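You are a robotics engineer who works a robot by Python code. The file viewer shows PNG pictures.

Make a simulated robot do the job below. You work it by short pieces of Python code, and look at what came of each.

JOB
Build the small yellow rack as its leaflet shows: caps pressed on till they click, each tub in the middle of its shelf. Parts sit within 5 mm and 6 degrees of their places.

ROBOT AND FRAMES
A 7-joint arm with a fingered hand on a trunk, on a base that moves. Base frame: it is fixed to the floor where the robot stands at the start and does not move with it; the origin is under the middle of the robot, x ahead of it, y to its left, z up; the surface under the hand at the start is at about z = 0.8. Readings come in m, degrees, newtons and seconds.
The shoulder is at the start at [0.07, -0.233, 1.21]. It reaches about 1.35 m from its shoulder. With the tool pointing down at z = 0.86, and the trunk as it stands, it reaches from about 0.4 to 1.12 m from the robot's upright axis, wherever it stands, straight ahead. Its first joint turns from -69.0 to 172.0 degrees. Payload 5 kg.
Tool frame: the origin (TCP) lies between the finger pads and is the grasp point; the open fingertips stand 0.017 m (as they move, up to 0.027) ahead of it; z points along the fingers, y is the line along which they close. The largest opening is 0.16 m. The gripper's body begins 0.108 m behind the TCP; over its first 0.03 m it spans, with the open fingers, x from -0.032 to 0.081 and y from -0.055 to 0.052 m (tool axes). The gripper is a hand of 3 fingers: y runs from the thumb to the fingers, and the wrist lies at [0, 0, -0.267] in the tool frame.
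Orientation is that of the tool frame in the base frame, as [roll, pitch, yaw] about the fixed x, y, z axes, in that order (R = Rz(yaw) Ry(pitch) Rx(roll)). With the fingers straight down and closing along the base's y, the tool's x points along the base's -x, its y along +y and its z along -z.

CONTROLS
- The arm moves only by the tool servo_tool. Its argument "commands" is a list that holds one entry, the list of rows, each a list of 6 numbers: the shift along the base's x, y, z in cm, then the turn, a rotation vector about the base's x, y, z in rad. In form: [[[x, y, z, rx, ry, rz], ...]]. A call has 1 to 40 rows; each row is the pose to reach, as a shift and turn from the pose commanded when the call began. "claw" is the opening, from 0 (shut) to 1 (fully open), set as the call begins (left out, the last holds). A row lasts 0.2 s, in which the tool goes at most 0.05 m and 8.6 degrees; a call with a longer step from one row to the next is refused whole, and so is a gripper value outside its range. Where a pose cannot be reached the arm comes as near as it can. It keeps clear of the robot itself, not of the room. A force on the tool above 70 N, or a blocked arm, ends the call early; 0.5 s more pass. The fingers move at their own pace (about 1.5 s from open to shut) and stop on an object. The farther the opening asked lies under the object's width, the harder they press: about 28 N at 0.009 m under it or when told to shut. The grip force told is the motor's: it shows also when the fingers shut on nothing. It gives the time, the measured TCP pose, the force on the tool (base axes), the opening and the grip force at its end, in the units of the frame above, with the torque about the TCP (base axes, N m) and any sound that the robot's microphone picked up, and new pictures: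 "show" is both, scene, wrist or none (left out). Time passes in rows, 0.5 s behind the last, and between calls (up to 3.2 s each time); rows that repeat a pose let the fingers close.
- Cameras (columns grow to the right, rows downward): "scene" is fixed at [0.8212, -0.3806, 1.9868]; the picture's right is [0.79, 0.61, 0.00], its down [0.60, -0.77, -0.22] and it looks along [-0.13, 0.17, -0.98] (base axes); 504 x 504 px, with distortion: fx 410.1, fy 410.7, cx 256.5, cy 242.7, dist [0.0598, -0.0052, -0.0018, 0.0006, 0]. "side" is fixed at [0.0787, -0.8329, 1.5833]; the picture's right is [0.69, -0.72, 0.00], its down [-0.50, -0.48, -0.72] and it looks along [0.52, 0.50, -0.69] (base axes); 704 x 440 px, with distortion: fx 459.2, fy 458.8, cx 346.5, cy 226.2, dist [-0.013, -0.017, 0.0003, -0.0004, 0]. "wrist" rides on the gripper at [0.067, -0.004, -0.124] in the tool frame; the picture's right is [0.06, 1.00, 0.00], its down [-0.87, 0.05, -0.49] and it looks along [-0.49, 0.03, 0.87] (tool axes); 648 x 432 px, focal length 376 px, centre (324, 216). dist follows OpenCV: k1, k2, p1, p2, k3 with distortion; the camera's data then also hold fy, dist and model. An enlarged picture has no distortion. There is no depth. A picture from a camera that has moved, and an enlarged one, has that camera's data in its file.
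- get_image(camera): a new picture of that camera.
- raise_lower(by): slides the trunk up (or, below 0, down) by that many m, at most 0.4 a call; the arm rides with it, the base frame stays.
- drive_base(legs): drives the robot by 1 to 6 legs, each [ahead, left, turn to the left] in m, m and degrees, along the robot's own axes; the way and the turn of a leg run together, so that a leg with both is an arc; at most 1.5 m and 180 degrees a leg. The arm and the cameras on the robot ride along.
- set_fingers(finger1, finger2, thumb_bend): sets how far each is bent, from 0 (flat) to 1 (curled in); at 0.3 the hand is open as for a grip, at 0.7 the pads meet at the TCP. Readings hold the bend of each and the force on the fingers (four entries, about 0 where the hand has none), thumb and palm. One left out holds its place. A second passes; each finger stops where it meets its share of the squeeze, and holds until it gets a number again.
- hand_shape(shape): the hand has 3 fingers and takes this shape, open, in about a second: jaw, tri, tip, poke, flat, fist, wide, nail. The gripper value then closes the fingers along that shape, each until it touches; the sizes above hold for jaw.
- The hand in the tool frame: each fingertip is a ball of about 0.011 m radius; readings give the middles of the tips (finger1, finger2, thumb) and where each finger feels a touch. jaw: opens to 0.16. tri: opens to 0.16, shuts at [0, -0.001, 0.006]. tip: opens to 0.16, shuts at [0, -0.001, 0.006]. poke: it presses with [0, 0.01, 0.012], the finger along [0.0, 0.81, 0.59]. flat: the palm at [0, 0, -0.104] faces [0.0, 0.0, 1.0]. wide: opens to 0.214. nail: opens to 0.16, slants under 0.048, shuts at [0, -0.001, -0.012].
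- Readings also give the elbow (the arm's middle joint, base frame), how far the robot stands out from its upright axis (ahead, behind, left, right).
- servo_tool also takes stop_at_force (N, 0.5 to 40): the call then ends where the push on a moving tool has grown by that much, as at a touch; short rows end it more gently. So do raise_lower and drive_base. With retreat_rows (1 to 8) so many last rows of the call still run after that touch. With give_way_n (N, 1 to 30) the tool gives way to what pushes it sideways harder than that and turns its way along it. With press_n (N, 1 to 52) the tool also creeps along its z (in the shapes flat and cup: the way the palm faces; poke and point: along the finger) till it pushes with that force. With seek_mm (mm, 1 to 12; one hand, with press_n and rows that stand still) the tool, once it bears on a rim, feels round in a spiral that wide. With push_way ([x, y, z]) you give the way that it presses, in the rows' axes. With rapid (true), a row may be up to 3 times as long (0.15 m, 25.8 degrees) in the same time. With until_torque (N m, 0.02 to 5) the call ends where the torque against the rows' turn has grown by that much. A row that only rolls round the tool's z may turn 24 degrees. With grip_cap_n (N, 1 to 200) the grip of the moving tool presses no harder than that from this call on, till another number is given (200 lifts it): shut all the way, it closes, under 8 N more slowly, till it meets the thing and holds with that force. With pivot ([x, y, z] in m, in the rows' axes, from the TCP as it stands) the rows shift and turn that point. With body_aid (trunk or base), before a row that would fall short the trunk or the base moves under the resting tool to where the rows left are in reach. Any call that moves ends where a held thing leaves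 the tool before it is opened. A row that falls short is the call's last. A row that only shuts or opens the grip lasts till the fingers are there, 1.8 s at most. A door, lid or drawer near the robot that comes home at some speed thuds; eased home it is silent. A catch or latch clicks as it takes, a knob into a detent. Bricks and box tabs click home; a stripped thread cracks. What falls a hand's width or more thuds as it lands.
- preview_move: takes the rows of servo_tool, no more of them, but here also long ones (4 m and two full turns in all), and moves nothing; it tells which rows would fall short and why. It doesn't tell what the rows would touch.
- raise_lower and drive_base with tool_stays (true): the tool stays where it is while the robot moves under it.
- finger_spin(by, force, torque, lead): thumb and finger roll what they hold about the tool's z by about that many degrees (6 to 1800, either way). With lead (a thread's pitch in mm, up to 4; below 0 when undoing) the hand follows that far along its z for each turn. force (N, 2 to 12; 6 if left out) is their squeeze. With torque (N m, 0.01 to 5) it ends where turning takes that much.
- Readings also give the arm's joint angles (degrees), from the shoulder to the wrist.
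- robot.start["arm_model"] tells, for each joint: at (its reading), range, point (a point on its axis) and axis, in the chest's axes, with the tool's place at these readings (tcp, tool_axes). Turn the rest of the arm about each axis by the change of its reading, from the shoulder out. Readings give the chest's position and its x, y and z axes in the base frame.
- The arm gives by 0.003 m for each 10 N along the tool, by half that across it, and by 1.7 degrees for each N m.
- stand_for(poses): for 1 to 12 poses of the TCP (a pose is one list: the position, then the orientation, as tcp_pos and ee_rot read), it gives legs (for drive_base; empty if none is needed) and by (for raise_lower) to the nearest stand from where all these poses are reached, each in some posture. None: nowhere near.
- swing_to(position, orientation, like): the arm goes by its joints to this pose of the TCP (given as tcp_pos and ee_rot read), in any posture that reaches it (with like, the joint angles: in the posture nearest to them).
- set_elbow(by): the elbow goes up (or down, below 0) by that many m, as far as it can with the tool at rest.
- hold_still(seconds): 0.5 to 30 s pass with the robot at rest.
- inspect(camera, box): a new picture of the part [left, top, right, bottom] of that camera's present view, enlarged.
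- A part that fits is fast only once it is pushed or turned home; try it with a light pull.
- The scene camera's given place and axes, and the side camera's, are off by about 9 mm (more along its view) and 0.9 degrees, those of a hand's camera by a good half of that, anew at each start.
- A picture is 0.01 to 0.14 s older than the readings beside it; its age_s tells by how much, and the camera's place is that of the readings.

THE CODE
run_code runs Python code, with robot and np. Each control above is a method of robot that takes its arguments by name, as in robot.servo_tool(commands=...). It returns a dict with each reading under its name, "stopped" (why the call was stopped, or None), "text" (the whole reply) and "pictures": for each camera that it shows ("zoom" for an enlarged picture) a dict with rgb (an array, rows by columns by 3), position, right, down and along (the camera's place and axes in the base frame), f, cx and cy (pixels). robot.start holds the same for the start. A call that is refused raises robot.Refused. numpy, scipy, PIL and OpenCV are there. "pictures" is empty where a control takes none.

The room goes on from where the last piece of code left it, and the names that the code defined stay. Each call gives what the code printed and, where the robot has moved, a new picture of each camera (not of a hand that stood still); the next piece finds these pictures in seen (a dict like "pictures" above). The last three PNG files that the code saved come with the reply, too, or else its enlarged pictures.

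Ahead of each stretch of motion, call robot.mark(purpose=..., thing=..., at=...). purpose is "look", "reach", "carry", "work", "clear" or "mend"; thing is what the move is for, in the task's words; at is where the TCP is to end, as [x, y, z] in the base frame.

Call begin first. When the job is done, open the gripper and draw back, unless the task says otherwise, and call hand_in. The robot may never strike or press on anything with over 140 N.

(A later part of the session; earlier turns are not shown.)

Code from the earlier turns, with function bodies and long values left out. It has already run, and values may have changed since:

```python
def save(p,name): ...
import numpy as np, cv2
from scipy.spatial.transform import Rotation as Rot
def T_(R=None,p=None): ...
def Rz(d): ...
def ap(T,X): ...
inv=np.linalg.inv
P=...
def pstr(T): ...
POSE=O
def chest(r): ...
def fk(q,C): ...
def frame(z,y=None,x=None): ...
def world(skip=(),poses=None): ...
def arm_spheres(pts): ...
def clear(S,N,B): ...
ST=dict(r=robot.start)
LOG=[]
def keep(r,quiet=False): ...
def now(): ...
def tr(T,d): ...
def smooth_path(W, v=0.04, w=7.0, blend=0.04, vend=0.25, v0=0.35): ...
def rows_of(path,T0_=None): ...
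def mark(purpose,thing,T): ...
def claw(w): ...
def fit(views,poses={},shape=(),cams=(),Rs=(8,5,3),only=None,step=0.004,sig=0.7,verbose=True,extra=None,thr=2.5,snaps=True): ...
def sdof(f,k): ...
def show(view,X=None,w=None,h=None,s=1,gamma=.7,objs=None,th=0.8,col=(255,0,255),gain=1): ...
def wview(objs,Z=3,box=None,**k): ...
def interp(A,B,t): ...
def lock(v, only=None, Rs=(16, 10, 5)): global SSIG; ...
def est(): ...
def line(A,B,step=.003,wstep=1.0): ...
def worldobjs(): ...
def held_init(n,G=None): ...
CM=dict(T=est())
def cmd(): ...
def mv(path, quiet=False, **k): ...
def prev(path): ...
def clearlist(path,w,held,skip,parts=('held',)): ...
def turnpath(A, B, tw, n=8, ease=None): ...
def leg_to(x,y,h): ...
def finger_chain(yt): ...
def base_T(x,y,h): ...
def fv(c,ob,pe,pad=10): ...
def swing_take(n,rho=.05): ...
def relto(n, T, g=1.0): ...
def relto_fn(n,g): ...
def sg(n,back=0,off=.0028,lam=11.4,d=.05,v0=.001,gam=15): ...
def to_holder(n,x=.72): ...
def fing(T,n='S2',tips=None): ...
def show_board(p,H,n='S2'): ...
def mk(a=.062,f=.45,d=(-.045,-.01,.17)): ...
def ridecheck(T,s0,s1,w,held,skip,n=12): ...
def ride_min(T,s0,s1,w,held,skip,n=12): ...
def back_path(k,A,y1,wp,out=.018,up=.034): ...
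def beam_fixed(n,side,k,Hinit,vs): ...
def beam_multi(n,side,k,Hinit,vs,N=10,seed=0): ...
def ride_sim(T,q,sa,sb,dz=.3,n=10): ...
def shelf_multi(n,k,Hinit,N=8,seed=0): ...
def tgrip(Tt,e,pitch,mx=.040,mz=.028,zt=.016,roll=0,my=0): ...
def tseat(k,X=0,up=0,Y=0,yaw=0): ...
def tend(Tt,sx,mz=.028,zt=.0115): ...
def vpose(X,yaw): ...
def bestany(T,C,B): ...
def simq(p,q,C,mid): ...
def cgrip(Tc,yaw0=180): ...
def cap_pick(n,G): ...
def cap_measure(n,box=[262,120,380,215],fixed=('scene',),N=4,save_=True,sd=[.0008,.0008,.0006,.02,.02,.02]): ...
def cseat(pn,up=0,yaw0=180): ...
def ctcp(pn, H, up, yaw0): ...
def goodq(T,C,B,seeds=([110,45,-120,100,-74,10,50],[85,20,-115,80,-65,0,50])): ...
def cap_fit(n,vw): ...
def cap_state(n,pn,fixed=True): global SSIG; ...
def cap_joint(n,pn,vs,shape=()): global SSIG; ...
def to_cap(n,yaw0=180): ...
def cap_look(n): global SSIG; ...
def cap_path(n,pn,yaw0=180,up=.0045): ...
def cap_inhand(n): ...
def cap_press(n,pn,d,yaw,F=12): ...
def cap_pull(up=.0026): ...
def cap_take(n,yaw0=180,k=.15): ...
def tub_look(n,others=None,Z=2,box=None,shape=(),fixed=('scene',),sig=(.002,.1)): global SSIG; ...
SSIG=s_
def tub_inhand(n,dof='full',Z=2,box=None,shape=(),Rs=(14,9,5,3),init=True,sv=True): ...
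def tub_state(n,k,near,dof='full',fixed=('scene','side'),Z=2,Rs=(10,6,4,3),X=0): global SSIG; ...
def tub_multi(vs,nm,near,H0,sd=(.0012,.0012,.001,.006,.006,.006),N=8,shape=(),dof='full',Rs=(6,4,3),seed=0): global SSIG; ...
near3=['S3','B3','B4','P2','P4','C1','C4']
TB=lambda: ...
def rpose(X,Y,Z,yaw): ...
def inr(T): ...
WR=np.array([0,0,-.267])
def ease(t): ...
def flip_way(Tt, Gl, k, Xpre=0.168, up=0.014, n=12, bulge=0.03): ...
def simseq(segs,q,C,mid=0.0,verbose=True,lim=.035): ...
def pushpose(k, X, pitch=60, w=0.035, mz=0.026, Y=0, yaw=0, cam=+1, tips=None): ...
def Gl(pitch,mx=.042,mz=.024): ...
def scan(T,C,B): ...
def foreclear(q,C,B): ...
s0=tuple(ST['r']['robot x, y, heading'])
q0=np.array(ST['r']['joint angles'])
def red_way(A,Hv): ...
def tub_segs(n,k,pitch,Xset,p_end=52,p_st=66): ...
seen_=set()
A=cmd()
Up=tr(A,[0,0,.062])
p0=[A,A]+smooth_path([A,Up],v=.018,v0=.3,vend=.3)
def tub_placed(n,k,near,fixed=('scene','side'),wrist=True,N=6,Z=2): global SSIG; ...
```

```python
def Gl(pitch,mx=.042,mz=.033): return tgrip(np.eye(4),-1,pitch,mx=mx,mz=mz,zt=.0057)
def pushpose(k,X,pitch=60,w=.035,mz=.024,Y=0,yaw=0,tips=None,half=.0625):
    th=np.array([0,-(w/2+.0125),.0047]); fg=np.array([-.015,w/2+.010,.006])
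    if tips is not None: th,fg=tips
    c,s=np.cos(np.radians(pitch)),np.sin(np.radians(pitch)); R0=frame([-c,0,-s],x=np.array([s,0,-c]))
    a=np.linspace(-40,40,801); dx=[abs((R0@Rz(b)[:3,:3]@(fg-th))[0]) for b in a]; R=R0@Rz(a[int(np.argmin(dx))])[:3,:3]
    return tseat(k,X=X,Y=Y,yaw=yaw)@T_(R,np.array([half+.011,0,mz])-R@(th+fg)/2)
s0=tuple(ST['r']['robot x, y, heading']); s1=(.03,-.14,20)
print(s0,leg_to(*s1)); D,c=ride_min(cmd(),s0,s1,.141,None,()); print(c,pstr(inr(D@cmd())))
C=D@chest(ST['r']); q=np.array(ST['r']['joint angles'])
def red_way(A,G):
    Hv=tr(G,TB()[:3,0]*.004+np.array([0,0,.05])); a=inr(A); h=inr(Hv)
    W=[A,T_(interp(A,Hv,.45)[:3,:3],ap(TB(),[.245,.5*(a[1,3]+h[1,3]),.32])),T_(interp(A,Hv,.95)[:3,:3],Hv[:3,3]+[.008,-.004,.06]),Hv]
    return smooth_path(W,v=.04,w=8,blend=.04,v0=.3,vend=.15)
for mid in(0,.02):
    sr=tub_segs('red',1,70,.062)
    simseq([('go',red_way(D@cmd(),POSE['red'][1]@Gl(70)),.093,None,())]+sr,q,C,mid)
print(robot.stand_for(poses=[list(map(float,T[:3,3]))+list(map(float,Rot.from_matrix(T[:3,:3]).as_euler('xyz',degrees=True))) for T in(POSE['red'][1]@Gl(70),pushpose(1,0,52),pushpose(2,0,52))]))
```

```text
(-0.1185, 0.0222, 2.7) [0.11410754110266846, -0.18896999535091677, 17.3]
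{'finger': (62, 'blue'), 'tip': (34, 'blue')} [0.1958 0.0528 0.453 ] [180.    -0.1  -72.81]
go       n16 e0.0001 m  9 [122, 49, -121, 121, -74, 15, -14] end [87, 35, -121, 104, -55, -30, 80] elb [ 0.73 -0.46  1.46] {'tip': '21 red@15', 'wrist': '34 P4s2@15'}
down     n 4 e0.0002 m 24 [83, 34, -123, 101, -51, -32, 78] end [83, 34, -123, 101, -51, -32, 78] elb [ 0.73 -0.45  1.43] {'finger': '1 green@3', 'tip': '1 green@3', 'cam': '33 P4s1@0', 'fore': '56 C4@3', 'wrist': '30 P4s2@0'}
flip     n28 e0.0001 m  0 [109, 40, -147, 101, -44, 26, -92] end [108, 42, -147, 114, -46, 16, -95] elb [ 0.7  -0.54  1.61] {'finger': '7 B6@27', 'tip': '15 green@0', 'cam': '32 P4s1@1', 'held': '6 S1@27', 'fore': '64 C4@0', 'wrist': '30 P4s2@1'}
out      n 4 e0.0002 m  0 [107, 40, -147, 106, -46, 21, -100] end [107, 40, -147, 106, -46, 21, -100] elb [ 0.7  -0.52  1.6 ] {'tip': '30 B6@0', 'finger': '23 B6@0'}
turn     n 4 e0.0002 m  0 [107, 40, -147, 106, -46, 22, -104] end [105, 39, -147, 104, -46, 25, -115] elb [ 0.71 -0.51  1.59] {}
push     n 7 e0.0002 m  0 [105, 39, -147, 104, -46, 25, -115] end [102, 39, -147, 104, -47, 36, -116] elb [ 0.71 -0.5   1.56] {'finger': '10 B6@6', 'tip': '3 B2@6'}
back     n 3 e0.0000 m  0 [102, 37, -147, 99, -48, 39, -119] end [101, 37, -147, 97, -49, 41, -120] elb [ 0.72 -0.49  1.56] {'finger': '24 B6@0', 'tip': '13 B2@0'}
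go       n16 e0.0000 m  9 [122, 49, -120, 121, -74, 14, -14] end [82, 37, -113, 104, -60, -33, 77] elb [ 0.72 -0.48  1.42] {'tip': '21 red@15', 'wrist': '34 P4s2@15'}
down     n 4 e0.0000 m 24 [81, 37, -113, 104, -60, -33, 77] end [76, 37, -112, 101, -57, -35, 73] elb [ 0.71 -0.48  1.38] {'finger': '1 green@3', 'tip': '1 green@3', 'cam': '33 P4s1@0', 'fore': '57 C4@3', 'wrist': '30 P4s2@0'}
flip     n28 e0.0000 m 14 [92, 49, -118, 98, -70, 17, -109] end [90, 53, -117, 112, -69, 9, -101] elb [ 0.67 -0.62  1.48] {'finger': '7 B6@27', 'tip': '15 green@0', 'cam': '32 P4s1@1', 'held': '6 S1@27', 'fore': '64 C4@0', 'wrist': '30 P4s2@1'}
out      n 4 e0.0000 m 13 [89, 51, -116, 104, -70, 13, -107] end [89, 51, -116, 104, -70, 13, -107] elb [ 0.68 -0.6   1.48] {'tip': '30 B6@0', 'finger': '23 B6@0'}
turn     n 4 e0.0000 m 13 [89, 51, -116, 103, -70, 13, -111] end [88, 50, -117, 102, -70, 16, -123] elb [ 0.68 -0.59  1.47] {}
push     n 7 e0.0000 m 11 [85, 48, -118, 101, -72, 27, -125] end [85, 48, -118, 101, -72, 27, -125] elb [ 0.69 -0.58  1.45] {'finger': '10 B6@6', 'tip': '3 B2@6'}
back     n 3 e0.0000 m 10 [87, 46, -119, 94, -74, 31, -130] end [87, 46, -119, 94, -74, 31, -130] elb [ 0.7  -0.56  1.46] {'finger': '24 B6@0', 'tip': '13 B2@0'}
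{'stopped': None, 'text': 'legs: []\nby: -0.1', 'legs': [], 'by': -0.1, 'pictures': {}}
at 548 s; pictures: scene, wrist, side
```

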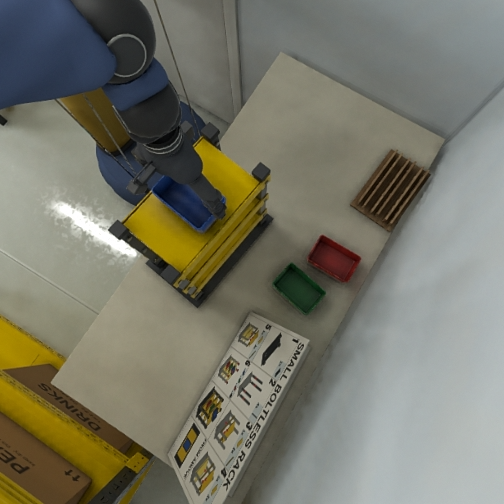

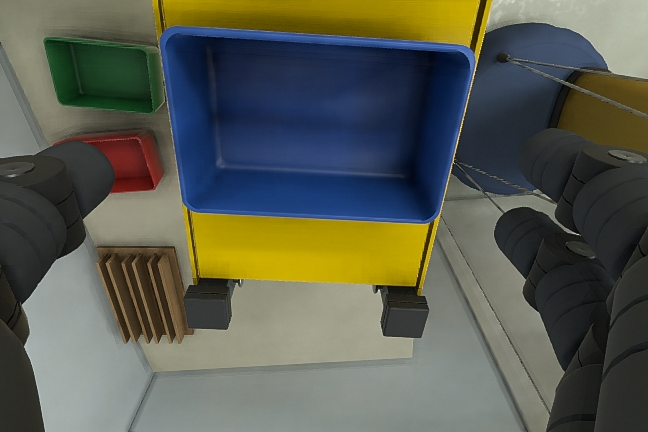

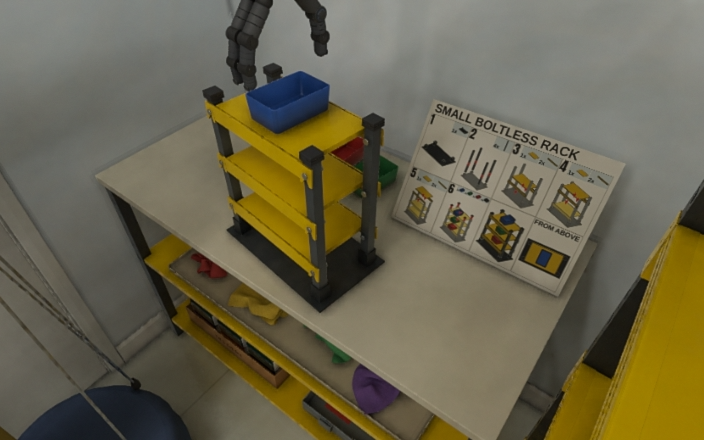

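```python
mark('reach','red tub',POSE['red'][1]@Gl(70))
r=robot.drive_base(legs=[leg_to(*s1)]); keep(r,True); CM['T']=now()
print(r['stopped'],r['robot x, y, heading'],r['tcp_pos'],r['ee_rot'],np.round(r['joint angles']),r['elbow'],r['trunk travel left (down, up)'])
print(pstr(inr(now())))
ob=worldobjs(); vw=wview(ob,Z=2); vw['balls']=[(c,r_-.002) for c,r_ in vw['balls']]
lock(vw,only=['red','green','base','B2','B6','B3','S1','S2','S3','P4','C4','blue'],Rs=(14,8,5,3)); print('est-cmd',((est()[:3,3]-cmd()[:3,3])*1000).round(1))
save(show(vw,w=1200),'l1.png')
```

```text
None [0.0243, -0.1489, 19.7] [0.7359, -0.2018, 1.2527] [179.9, 0.1, -74.5] [ 124.   49. -120.  122.  -75.   16.  -17.] [0.6302, -0.6081, 1.7074] [-0.895, 0.045]
[0.1921 0.0477 0.4523] [179.9    0.1  -72.95]
fit  wr:710/0.35
snap [ 0.5382 -3.1289  0.7125] [ 0.1949  0.0847 -0.072 ]
est-cmd [ 1.6 -3.4  0.7]
at 551 s; pictures: scene, wrist, side, l1.png
```

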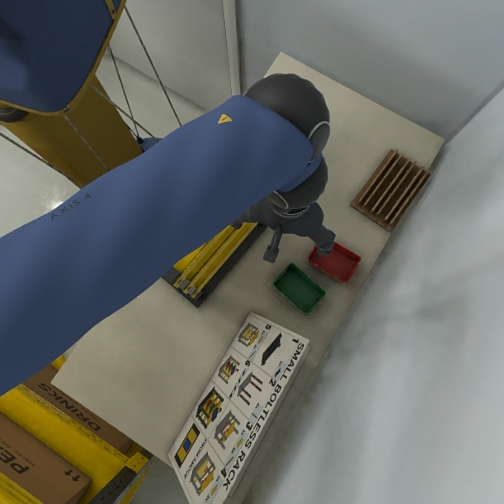

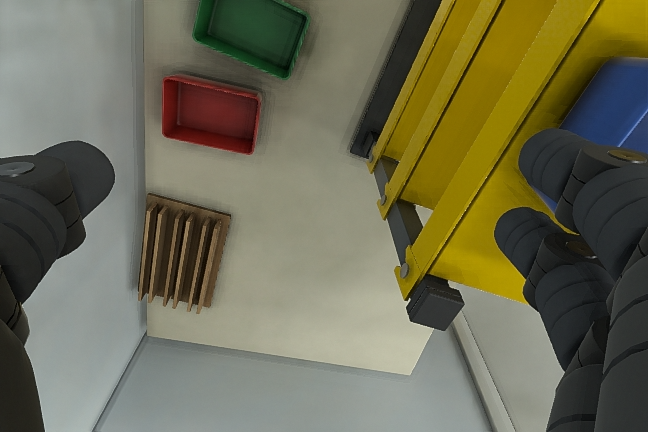

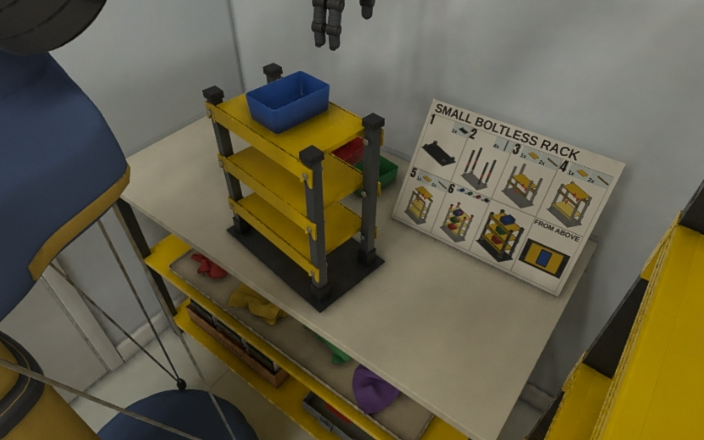

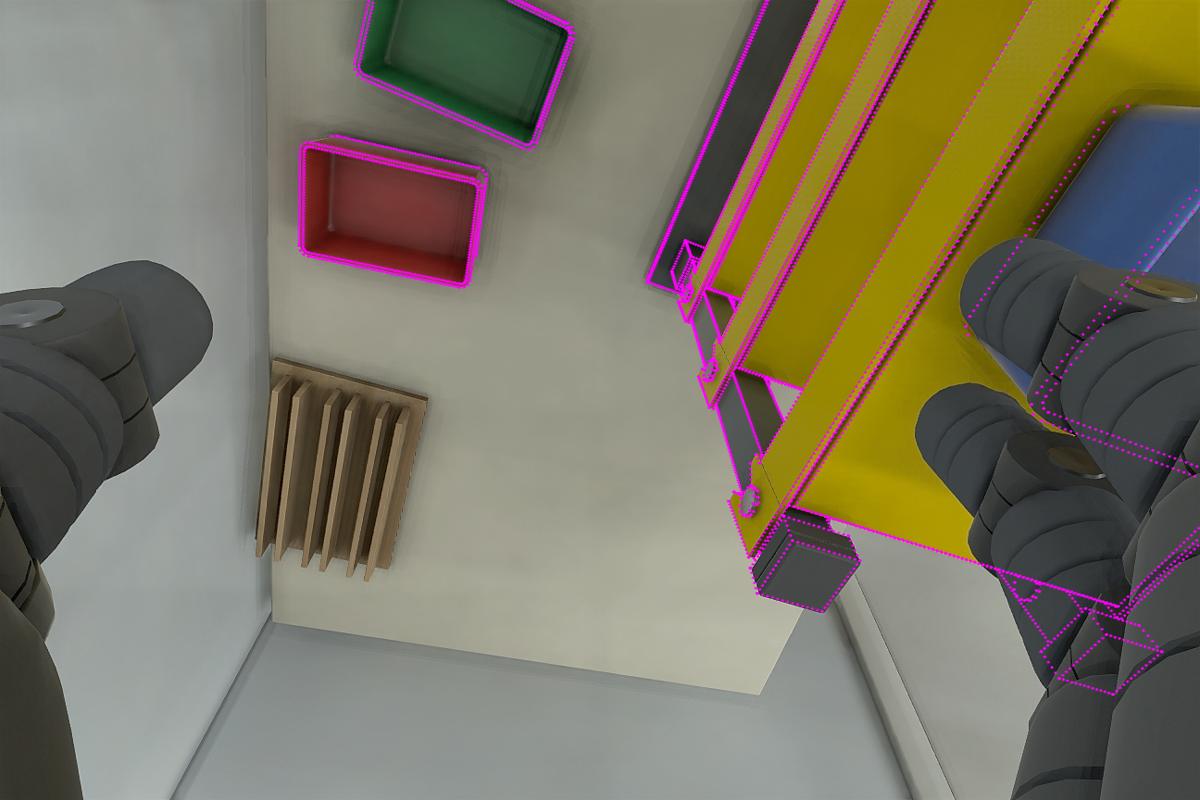

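```python
P.update(tLb=.118,tWb=.075)
CM['T']=tr(T_(now()[:3,:3],est()[:3,3]),[0,0,.0004])
C=chest(ST['r']); q=np.array(ST['r']['joint angles'])
Gr=POSE['red'][1]@Gl(70); wr=.093
p1=red_way(cmd(),Gr@T_(np.eye(3),[0,.0005,0]))
sr=tub_segs('red',1,70,.063)
simseq([('go',p1[:5],.141,None,()),('go2',p1[5:],wr,None,())]+sr,q,C,.01)
allp=p1[2::3]+[p1[-1]]+[Gr]+sr[1][1][2::2]+[sr[1][1][-1]]+[sr[2][1][-1],sr[3][1][-1]]+sr[4][1][1::2]+[sr[4][1][-1],sr[5][1][-1]]
print(len(allp)); t=robot.preview_move(commands=[rows_of(allp,cmd())]); print(t['text'][:600])
```

```text
go       n 5 e0.0000 m  9 [122, 49, -121, 120, -74, 15, -14] end [112, 47, -120, 118, -67, 2, 15] elb [ 0.67 -0.59  1.64] {}
go2      n11 e0.0000 m 18 [110, 47, -119, 117, -66, -2, 22] end [84, 35, -116, 103, -58, -31, 78] elb [ 0.72 -0.47  1.43] {'tip': '21 red@10', 'wrist': '34 P4s2@10'}
down     n 4 e0.0000 m 26 [83, 35, -116, 103, -58, -32, 78] end [79, 35, -116, 100, -55, -34, 75] elb [ 0.72 -0.47  1.4 ] {'finger': '1 green@3', 'tip': '1 green@3', 'cam': '33 P4s1@0', 'fore': '56 C4@3', 'wrist': '30 P4s2@0'}
flip     n28 e0.0000 m 20 [97, 46, -127, 99, -64, 20, -106] end [95, 50, -125, 112, -64, 11, -100] elb [ 0.68 -0.61  1.51] {'finger': '8 B6@27', 'tip': '14 green@0', 'cam': '32 P4s1@1', 'held': '6 S1@27', 'fore': '63 C4@0', 'wrist': '30 P4s2@1'}
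out      n 4 e0.0000 m 18 [94, 48, -123, 103, -65, 15, -106] end [94, 48, -123, 103, -65, 15, -106] elb [ 0.68 -0.59  1.51] {'tip': '31 B6@0', 'finger': '24 B6@0'}
turn     n 4 e0.0000 m 18 [92, 47, -123, 102, -66, 18, -122] end [92, 47, -123, 102, -66, 18, -122] elb [ 0.69 -0.58  1.5 ] {}
push     n 7 e0.0000 m 15 [88, 47, -122, 101, -69, 29, -124] end [88, 47, -122, 101, -69, 29, -124] elb [ 0.69 -0.58  1.47] {'finger': '10 B6@6', 'tip': '3 B2@6'}
back     n 3 e0.0000 m 13 [89, 44, -123, 93, -71, 32, -129] end [89, 44, -123, 93, -71, 32, -129] elb [ 0.7  -0.55  1.47] {'finger': '24 B6@0', 'tip': '13 B2@0'}
28
every row is in reach
fingertips at the last pose, as now bent (base frame): [[0.697, -0.319, 0.908], [0.674, -0.327, 0.926], [0.656, -0.164, 0.945]]
at 551 s; pictures: scene, wrist, side
```

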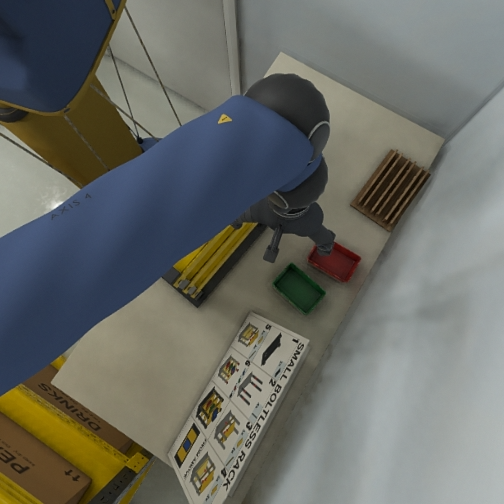

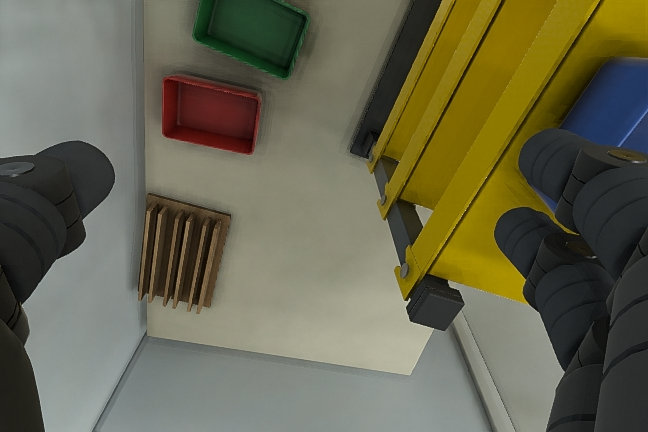

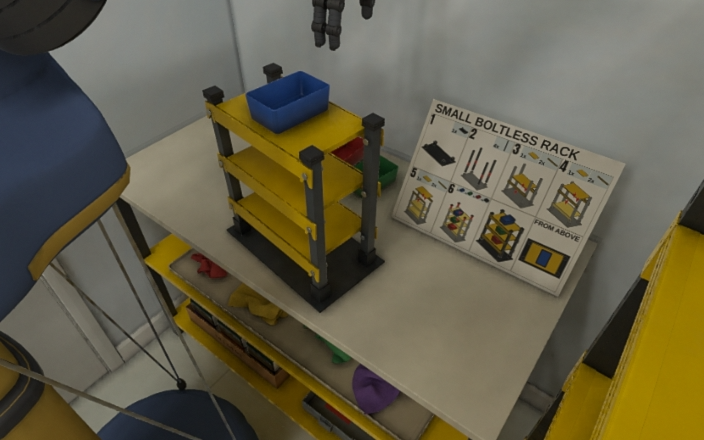

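```python
r=mv(p1+[p1[-1]],claw=claw(wr)); print(r['fingertips'],r['elbow'])
def tub_aim(n,others,Z=2):
    ob=worldobjs(); vw=wview(ob,Z=Z); vw['balls']=[(c,r_-.002) for c,r_ in vw['balls']]
    global SSIG
    s=SSIG.copy(); SSIG=np.r_[[.004]*3,[np.radians(.2)]*3]; fit([vw],only=[n]+list(others),Rs=(14,9,5,3),step=.002); SSIG=s
    print('in tool',pstr(inv(est())@POSE[n][1]),'est-cmd',((est()[:3,3]-cmd()[:3,3])*1000).round(1))
    print('tips in tub frame',ap(inv(POSE[n][1])@est(),np.array(ST['r']['fingertips'])).round(4))
    save(show(vw,w=1200),'l1.png'); return vw
vw=tub_aim('red',['green'])
S,N=arm_spheres(fk(np.array(r['joint angles']),chest(r))[1]); print({k:(int(d*1000),o) for k,(d,o) in clear(S,N,world()).items()})
```

```text
t 554.2 stop None | tcp [0.8127, -0.0765, 0.8855] err [-2.6  2.5 -3.3] [-0.19 -0.02  0.03] F [0.3, 0.7, -0.3] M [-0.03, -0.01, 0.0] w 0.0932 g 0.0 q [87, 34, -121, 105, -56, -31, 81] {}
[[0.0152, 0.0568, 0.0057], [-0.0149, 0.0573, 0.0057], [0.0001, -0.0589, 0.0051]] [0.7212, -0.4517, 1.4553]
fit  wr:183/0.65
in tool [-0.0108 -0.0021  0.0962] [-179.69  -19.95  179.98] est-cmd [-3.2  1.8 -1.6]
tips in tub frame [[-0.0553  0.0594  0.0759]
 [-0.027   0.0599  0.0862]
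 [-0.0414 -0.0563  0.0822]]
{'fore': (77, 'C4'), 'wrist': (41, 'C4')}
at 554 s; pictures: scene, wrist, side, l1.png
```

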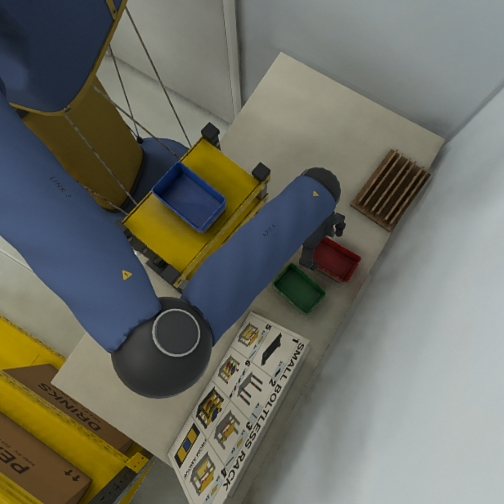

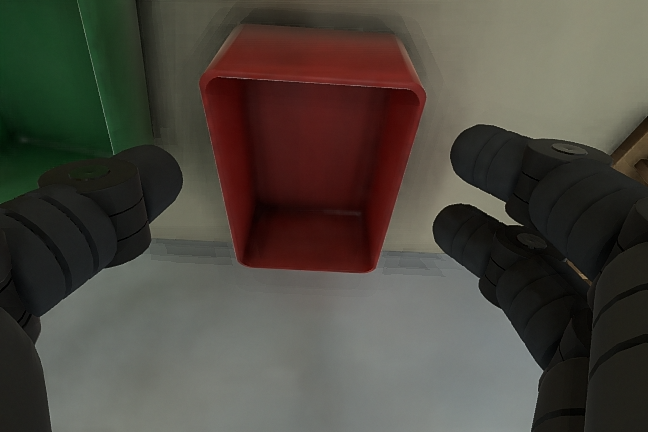

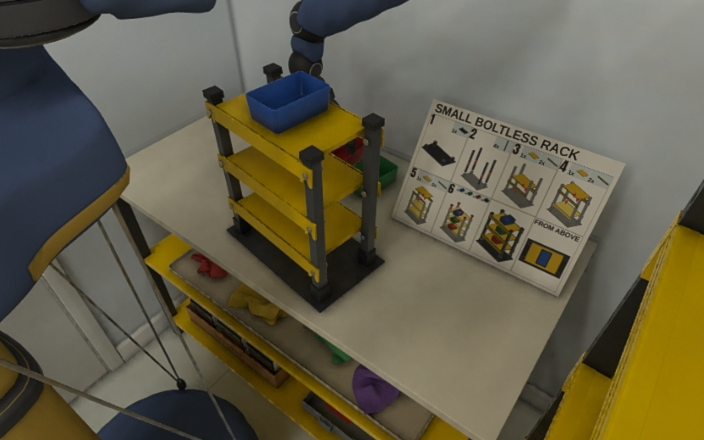

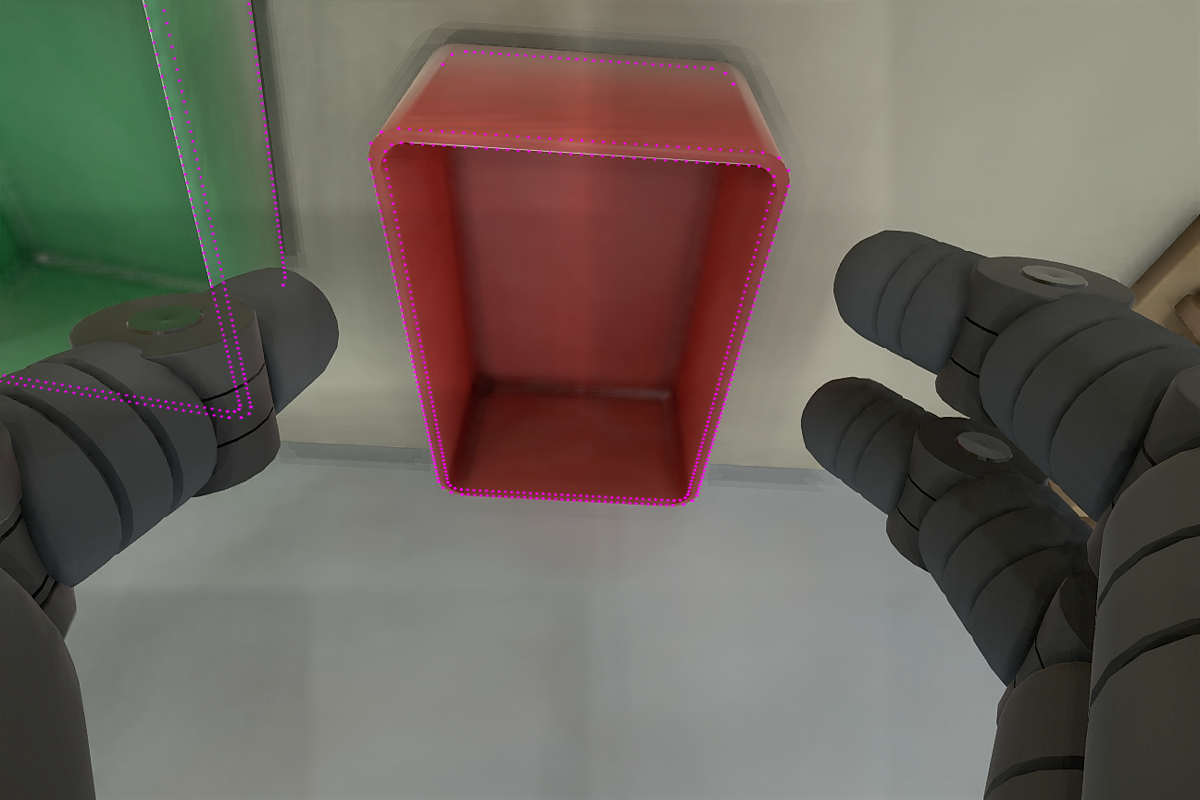

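```python
A=cmd(); T1=tr(A,[-.001,-.0005,-.0482])
r=mv(smooth_path([A,T1],v=.012,v0=.5,vend=.3),stop_at_force=4); print(r['finger forces'])
if not r['stopped'] and max(r['finger forces'])<2:
    r=mv([T1]*3,claw=0); print(r['finger forces'],r['fingertips'])
    held_init('red',est()); vw=tub_inhand('red',dof=[0,1,2,5],init=False)
    print('tips in tub',ap(inv(POSE['hred'][1]),np.array(r['fingertips'])).round(4))
```

```text
t 556.8 stop None | tcp [0.8125, -0.0772, 0.8393] err [-1.8  2.3 -1.3] [-0.19 -0.02  0.03] F [0.4, -0.3, -0.1] M [0.0, 0.01, 0.0] w 0.0932 g 0.1 q [83, 33, -122, 101, -52, -32, 78] {}
[0.0, 0.1, 0.1, 0.0, 0.1, 0.0]
t 558.4 stop None | tcp [0.8126, -0.0771, 0.8392] err [-1.7  2.4 -1.4] [-0.19 -0.02  0.03] F [0.1, 0.3, -0.1] M [0.03, -0.01, 0.02] w 0.0762 g 28.0 q [83, 33, -122, 101, -52, -32, 78] {'mean force': [-0.18, -0.04, 0.03], 'touch': [[0.0152, 0.0415, 0.0063], [-0.0144, 0.041, 0.0066], [0.0005, -0.0417, 0.0038]]}
[13.0, 13.6, 0.0, 0.0, 26.6, 0.0] [[0.0149, 0.047, 0.0059], [-0.0148, 0.0484, 0.0054], [0.0005, -0.0506, 0.0043]]
fit  wr:115/0.47
in hand [-0.0253 -0.0025  0.0481] [-179.82  -20.   -179.34] [0.19 0.13 0.26 0.23] {}
tips in tub [[-0.0528  0.0491  0.0255]
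 [-0.025   0.0509  0.0361]
 [-0.0387 -0.0483  0.0326]]
at 558 s; pictures: scene, wrist, side, l1.png
```

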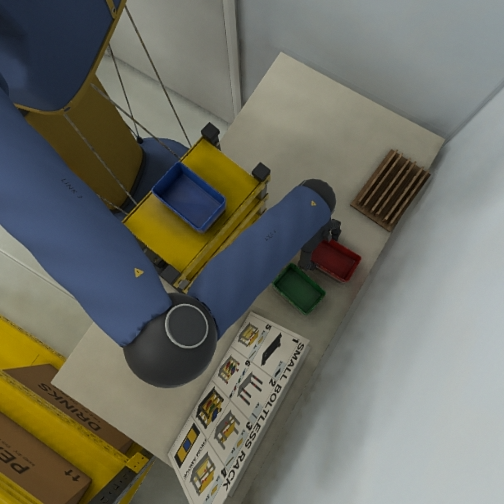

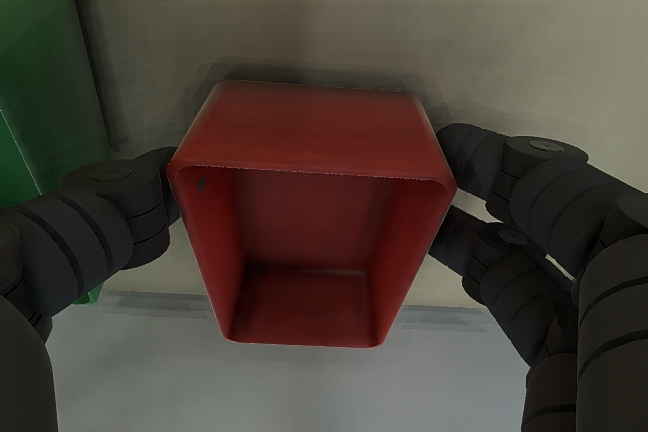

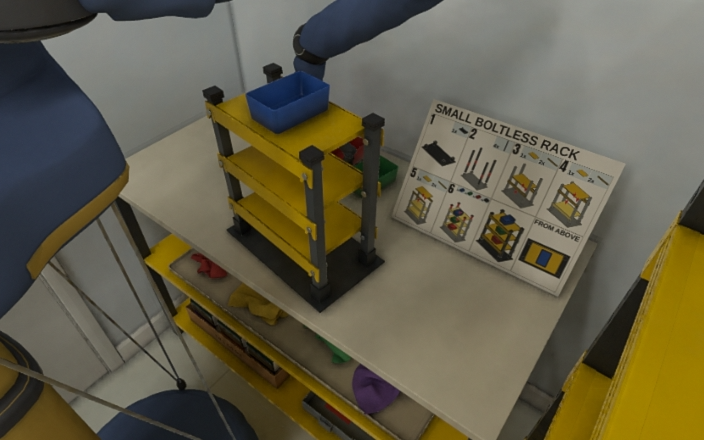

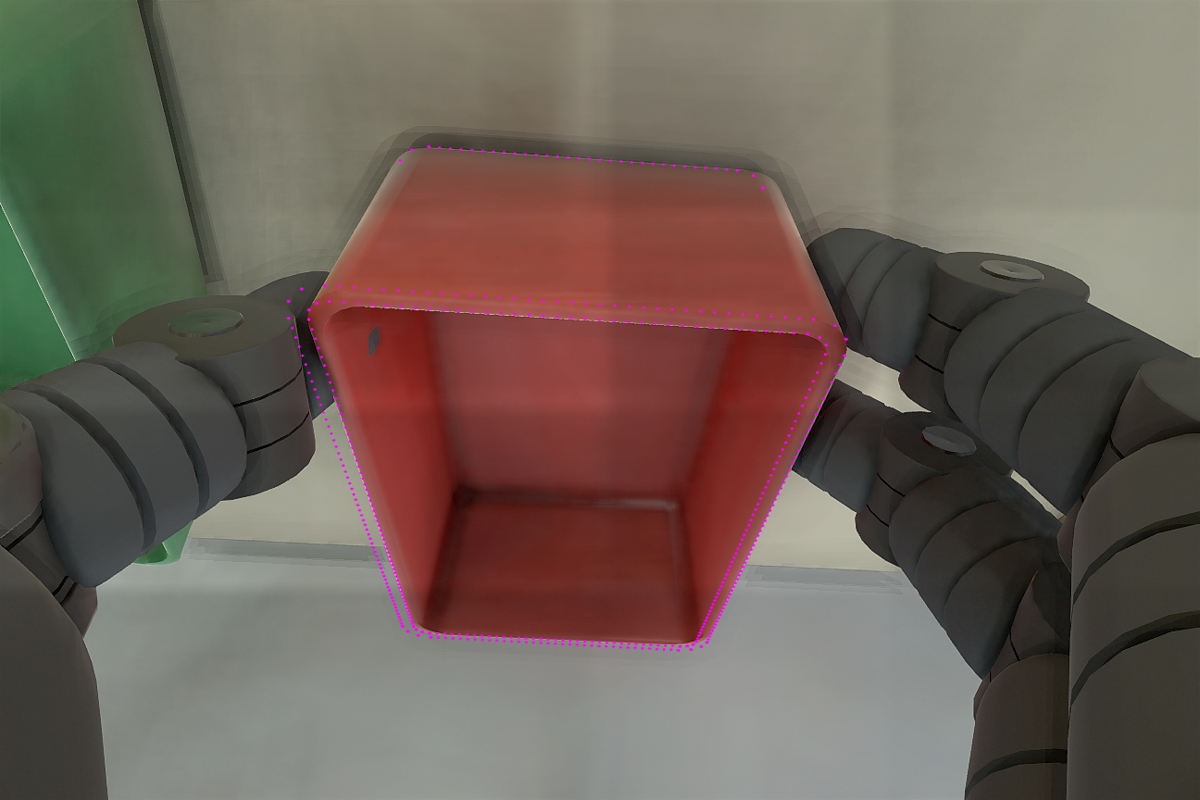

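```python
P.update(tLb=.119,tWb=.076)
def tub_multi(vs,nm,near,H0,sd=(.0015,.0015,.001,.004,.004,.008),N=14,shape=(),dof='full',Rs=(8,5,3),seed=0,thr=.8):
    rg=np.random.default_rng(seed); out=[]; P0=dict(P)
    for i in range(N):
        P.update(P0); d=rg.normal(size=6)*np.array(sd)*(i>0)
        if dof!='full': d[3:5]=0
        POSE[nm][1]=H0@T_(Rot.from_rotvec(d[3:]).as_matrix(),d[:3])
        f=fit(vs,{nm:dof},shape=shape,only=[nm],Rs=Rs,step=.002,snaps=False,verbose=False); e=np.concatenate(f['r'])
        out.append((int((np.abs(e)<thr).sum()),POSE[nm][1].copy(),dict(P)))
    out.sort(key=lambda a:-a[0]); print([(o[0],(o[1][:3,3]*1000).round(1).tolist()) for o in out[:6]]); POSE[nm][1]=out[0][1]; P.update(out[0][2])
    global SSIG
    s=SSIG.copy(); SSIG=np.r_[[.002]*3,[np.radians(.2)]*3]
    f=fit(vs,{nm:dof},shape=shape,only=[nm]+list(near),Rs=(3,2.5),step=.002,snaps=bool(near)); SSIG=s
    print(pstr(POSE[nm][1]),sdof(f,nm),{k:round(float(P[k]),4) for k in shape})
H0=inv(est())@POSE['red'][1]; H0[1,3]=-.001
tub_multi([vw],'hred',[],H0)
print('tips in tub',ap(inv(POSE['hred'][1]),np.array(ST['r']['fingertips'])).round(4), 'world',pstr(est()@POSE['hred'][1]))
save(show(vw,w=1200),'l1.png')
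```

```text
[(110, [-26.0, -1.3, 51.2]), (108, [-25.5, -2.8, 48.2]), (105, [-26.1, -1.2, 51.3]), (105, [-26.1, -1.2, 51.3]), (103, [-25.6, 0.3, 48.2]), (102, [-25.6, 0.3, 48.2])]
fit  wr:144/0.25
[-0.0259 -0.0012  0.0512] [ 179.57  -20.69 -179.26] [0.25 0.23 0.25 0.4  0.16 0.2 ] {}
tips in tub [[-0.0548  0.0475  0.0281]
 [-0.0272  0.0492  0.0391]
 [-0.0407 -0.05    0.0344]] world [ 0.8546 -0.0741  0.7995] [-0.35  0.71  5.66]
at 558 s; pictures: l1.png
```

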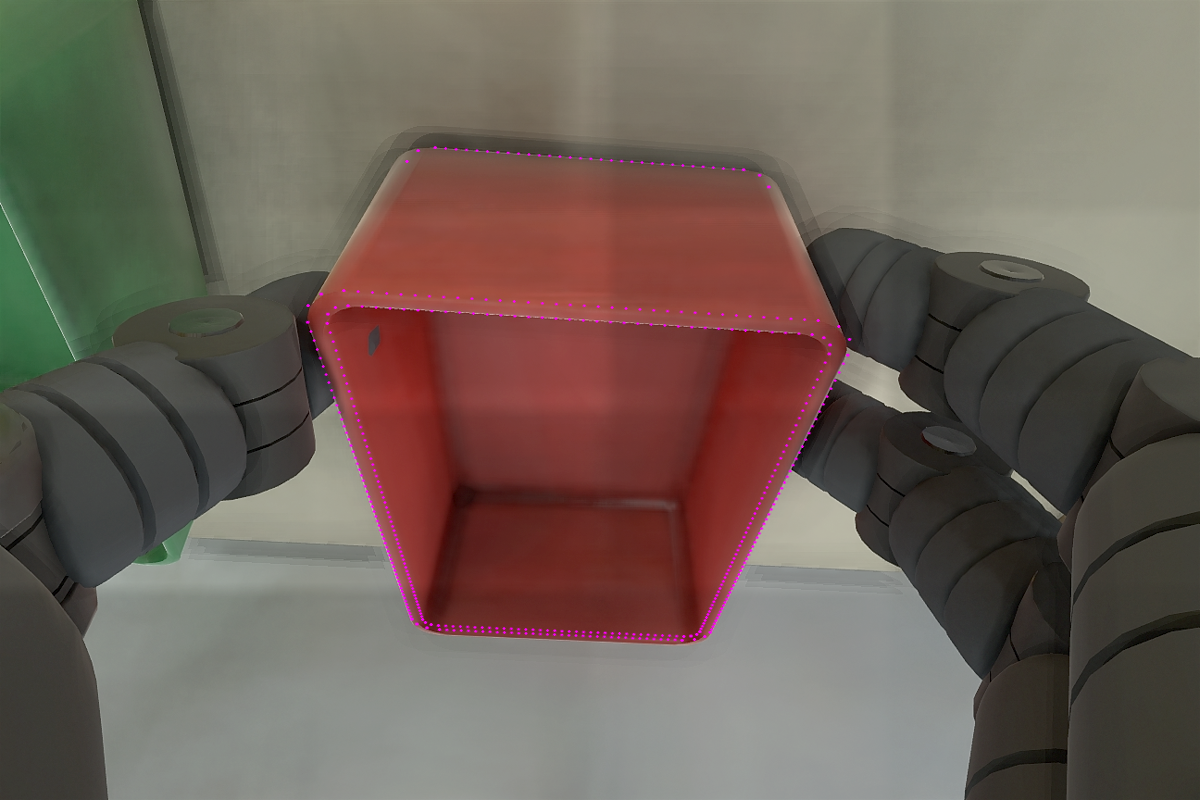

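```python
vw2=dict(vw); vw2['objs']=['red','green']
P0=dict(P); Tr0=POSE['red'][1].copy(); out=[]; rg=np.random.default_rng(1)
for i in range(10):
    P.update(P0); P.update(tr=.009,tH=.0488+rg.normal()*.0005,tL=.1295,tW=.0845)
    POSE['red'][1]=Tr0@T_(Rz(-.6+rg.normal()*.3),[rg.normal()*.0008,.001+rg.normal()*.0008,0])
    f=fit([vw2],{'red':'plane'},shape=('tL','tW','tH','tr','tw','tLb'),only=['red'],Rs=(6,4,3),step=.002,snaps=False,verbose=False); e=np.concatenate(f['r'])
    out.append((int((np.abs(e)<.7).sum()),POSE['red'][1].copy(),dict(P))); print(out[-1][0],pstr(POSE['red'][1]),{k:round(float(P[k]),4) for k in('tL','tW','tH','tr','tw','tLb')})
out.sort(key=lambda a:-a[0]); POSE['red'][1]=out[0][1]; P.update(out[0][2]); save(show(vw2,w=1200),'l1.png')
print(pstr(inv(est())@POSE['red'][1]))
```

```text
115 [ 0.8547 -0.0739  0.8004] [0.   0.   5.85] {'tL': 0.1291, 'tW': 0.084, 'tH': 0.0492, 'tr': 0.0065, 'tw': 0.003, 'tLb': 0.1195}
106 [ 0.8547 -0.0739  0.8004] [0.   0.   5.84] {'tL': 0.129, 'tW': 0.084, 'tH': 0.0492, 'tr': 0.0062, 'tw': 0.0029, 'tLb': 0.1196}
103 [ 0.8548 -0.0739  0.8004] [0.   0.   5.84] {'tL': 0.1291, 'tW': 0.084, 'tH': 0.0492, 'tr': 0.0062, 'tw': 0.0029, 'tLb': 0.1197}
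113 [ 0.8547 -0.0739  0.8004] [0.   0.   5.82] {'tL': 0.1291, 'tW': 0.084, 'tH': 0.0492, 'tr': 0.0062, 'tw': 0.003, 'tLb': 0.1196}
114 [ 0.8546 -0.0739  0.8004] [0.   0.   5.84] {'tL': 0.129, 'tW': 0.0839, 'tH': 0.0492, 'tr': 0.0063, 'tw': 0.003, 'tLb': 0.1194}
101 [ 0.8548 -0.0739  0.8004] [0.   0.   5.83] {'tL': 0.1292, 'tW': 0.0841, 'tH': 0.0491, 'tr': 0.0068, 'tw': 0.0029, 'tLb': 0.1199}
117 [ 0.8548 -0.0739  0.8004] [0.   0.   5.82] {'tL': 0.1292, 'tW': 0.084, 'tH': 0.0491, 'tr': 0.0063, 'tw': 0.003, 'tLb': 0.1198}
96 [ 0.8557 -0.0739  0.8004] [0.  0.  5.5] {'tL': 0.1261, 'tW': 0.0839, 'tH': 0.0495, 'tr': 0.009, 'tw': 0.0006, 'tLb': 0.1216}
114 [ 0.8548 -0.0739  0.8004] [0.   0.   5.82] {'tL': 0.1292, 'tW': 0.084, 'tH': 0.0491, 'tr': 0.0063, 'tw': 0.003, 'tLb': 0.1198}
119 [ 0.8547 -0.0739  0.8004] [0.   0.   5.85] {'tL': 0.1291, 'tW': 0.084, 'tH': 0.0491, 'tr': 0.0065, 'tw': 0.003, 'tLb': 0.1196}
[-0.0264 -0.0011  0.0504] [ 179.99  -19.98 -179.46]
at 558 s; pictures: l1.png
```

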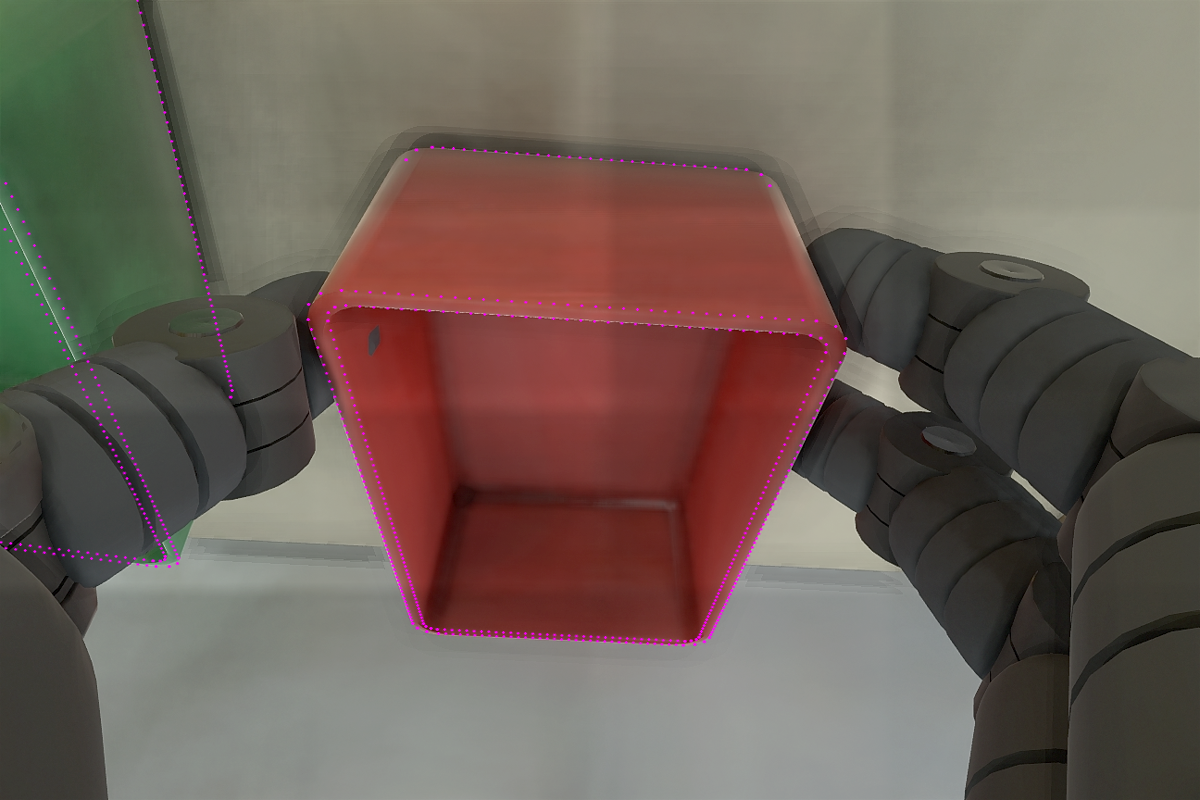

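```python
POSE['hred']=['tub',inv(est())@POSE['red'][1]]; H=POSE['hred'][1]; G_=inv(H)
def flip_path(n,k,Xpre=.160,up=.013):
    H=POSE['h'+n][1]; A=cmd(); W=flip_way(A@H,inv(H),k,Xpre=Xpre,up=up); W[0]=A; W[1]=tr(A,[0,0,.045])
    return smooth_path(W,v=.04,w=8.2,blend=.02,v0=.25,vend=.2)
p=flip_path('red',1); print(len(p))
C=chest(ST['r']); q=np.array(ST['r']['joint angles'])
simseq([('flip',p,.08,('tub',H),('red',))],q,C,.005,lim=.05); clearlist(p,.08,('tub',H),('red',)); prev(p)
for T in p[::3]+[p[-1]]: print(pstr(inr(T@H)),ap(inr(T),WR).round(3))
```

```text
26
flip     n26 e0.0000 m  9 [103, 43, -137, 101, -56, 22, -105] end [103, 43, -137, 101, -56, 22, -105] elb [ 0.7  -0.55  1.57] {'finger': '17 green@0', 'tip': '14 green@0', 'cam': '36 P4s1@1', 'held': '16 table@0', 'fore': '64 C4@0', 'wrist': '33 P4s2@1'}
0:held/table 16  1:held/green 34  2:held/back 50  3:held/back 45  4:held/back 43  5:held/back 43  6:held/back 45  7:held/back 49  8:held/back 57  9:held/back 66  10:held/back 78  11:held/back 92  12:held/back 108  13:held/green 113  14:held/green 107  15:held/B6h1 96  16:held/B6h1 73  17:held/B6h1 50  18:held/B6h1 37  19:held/B6 29  20:held/B6 23  21:held/B6 22  22:held/B6 24  23:held/B2 24  24:held/B2 23  25:held/B2 22
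preview: every row is in reach
[0.309  0.1767 0.0178] [ 0.17 -0.02  7.35] [0.177 0.16  0.307]
[0.3065 0.1934 0.0923] [ 0.  0. 16.] [0.178 0.158 0.382]
[0.2958 0.2287 0.1104] [ 0.    0.   39.89] [0.193 0.144 0.4  ]
[0.2787 0.2382 0.1296] [ 0.    0.   63.79] [0.219 0.119 0.419]
[0.2551 0.2201 0.1445] [ 0.    0.   87.69] [0.249 0.087 0.434]
[0.2272 0.1786 0.1511] [ -0.     0.   111.58] [0.275 0.054 0.44 ]
[0.197  0.1196 0.1467] [ -0.     0.   135.48] [0.291 0.026 0.436]
[0.1695 0.0536 0.136 ] [  0.     0.   159.38] [0.294 0.006 0.425]
[0.1606 0.0063 0.1264] [  0.    0.  177.5] [ 0.294 -0.     0.416]
[ 0.16   -0.      0.1251] [  0.   0. 180.] [ 0.293 -0.001  0.414]
at 558 s; pictures: scene, wrist, side
```

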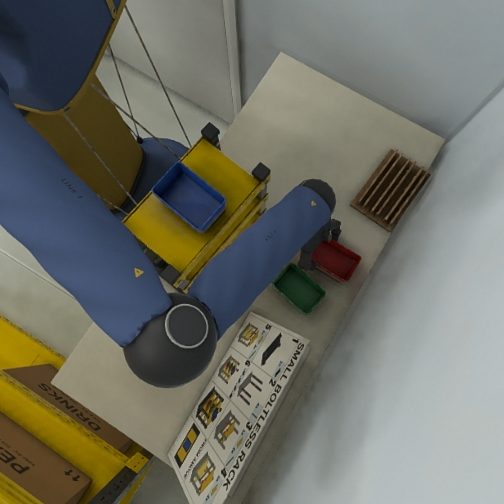

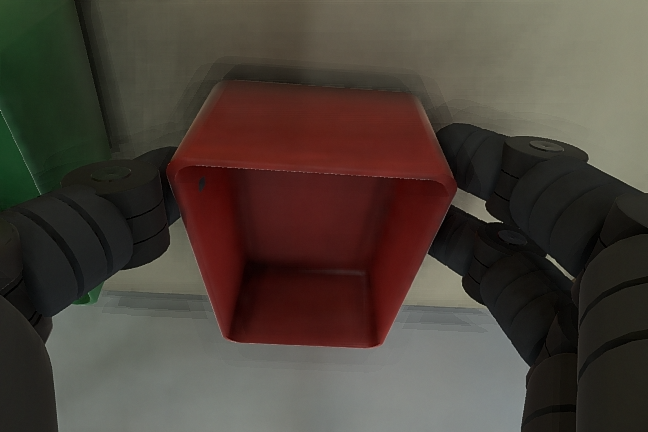

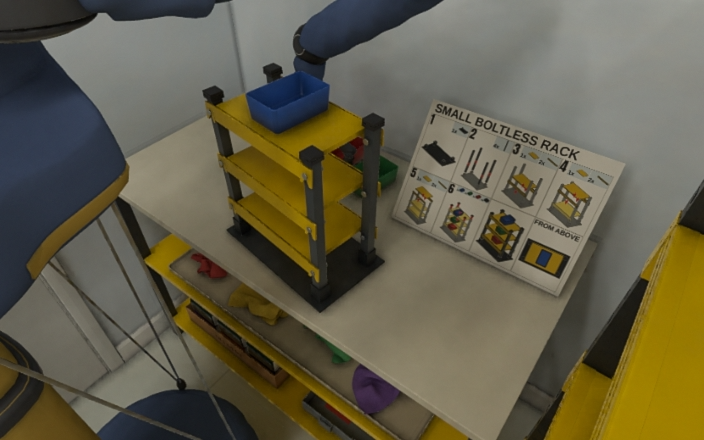

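```python
p=flip_path('red',1,Xpre=.168); simseq([('flip',p,.08,('tub',H),('red',))],q,C,.005,lim=.04)
mark('carry','red tub',rpose(.063,0,.1121,180)@inv(H))
r=mv(p+[p[-1]]); print(r['finger forces'],r['elbow'])
near1=['S1','B2','B6','B5','base','P1','P2','P3','P4','S2']
def tub_carry_state(n,k,near,fixed=('side',),N=6):
    nm='h'+n; ob=[a for a in worldobjs() if a!=n]+[nm]
    vw=wview(ob,Z=2); vw['balls']=[(c,r_-.004) for c,r_ in vw['balls']]
    global SSIG
    s=SSIG.copy(); SSIG=np.r_[[.004]*3,[np.radians(.3)]*3]; fit([vw],only=list(near),Rs=(14,9,5,3),step=.003); SSIG=s
    Tc=est()@POSE[nm][1]; pe=np.array([ap(Tc,[x,y,z]) for x in(-.075,.075) for y in(-.055,.055) for z in(0,.05)])
    vs=[vw]+[fv(c,ob,pe,8) for c in fixed]
    tub_multi(vs,nm,near,POSE[nm][1].copy(),sd=(.0007,.0007,.0007,.003,.006,.003),N=N)
    rel=inv(tseat(k))@est()@POSE[nm][1]@T_(Rz(180))
    print('vs seat',pstr(rel),'est-cmd',((est()[:3,3]-cmd()[:3,3])*1000).round(1))
    for i,v in enumerate(vs): save(show(v,w=1200 if i==0 else 800),'l%d.png'%(i+1))
    return vs,rel
vs,rel=tub_carry_state('red',1,near1)
```

```text
flip     n26 e0.0000 m  9 [103, 42, -138, 100, -56, 23, -106] end [103, 42, -138, 100, -56, 23, -106] elb [ 0.7  -0.54  1.58] {'finger': '17 green@0', 'tip': '14 green@0', 'cam': '36 P4s1@1', 'held': '16 table@0', 'fore': '64 C4@0', 'wrist': '33 P4s2@1'}
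t 563.9 stop None | tcp [0.7525, -0.2489, 0.964] err [-0.   1.9  0.1] [ 0.39 -0.08 -0.16] F [0.3, -0.1, -1.6] M [-0.02, -0.03, 0.03] w 0.0762 g 27.9 q [98, 47, -125, 100, -65, 19, -108] {'touch': [[0.0147, 0.0413, 0.0054], [-0.0151, 0.0405, 0.0062], [0.0, -0.0423, 0.0042]]}
[13.2, 13.6, 0.0, 0.0, 26.8, 0.0] [0.6877, -0.5746, 1.526]
fit  wr:263/0.44
[(113, [-26.2, -1.3, 50.9]), (112, [-26.2, -1.3, 50.9]), (111, [-26.2, -1.3, 50.9]), (109, [-26.2, -1.4, 51.0]), (109, [-26.2, -1.4, 50.9]), (108, [-26.2, -1.4, 51.0])]
fit  wr:499/0.37 si:342/0.60
[-0.0261 -0.0014  0.0508] [ 179.37  -20.55 -179.24] [0.22 0.21 0.24 0.32 0.14 0.2 ] {}
vs seat [0.1687 0.0031 0.0128] [ 1.09 -0.56 -0.29] est-cmd [0.6 2.3 0.3]
at 564 s; pictures: scene, wrist, side, l1.png, l2.png
```

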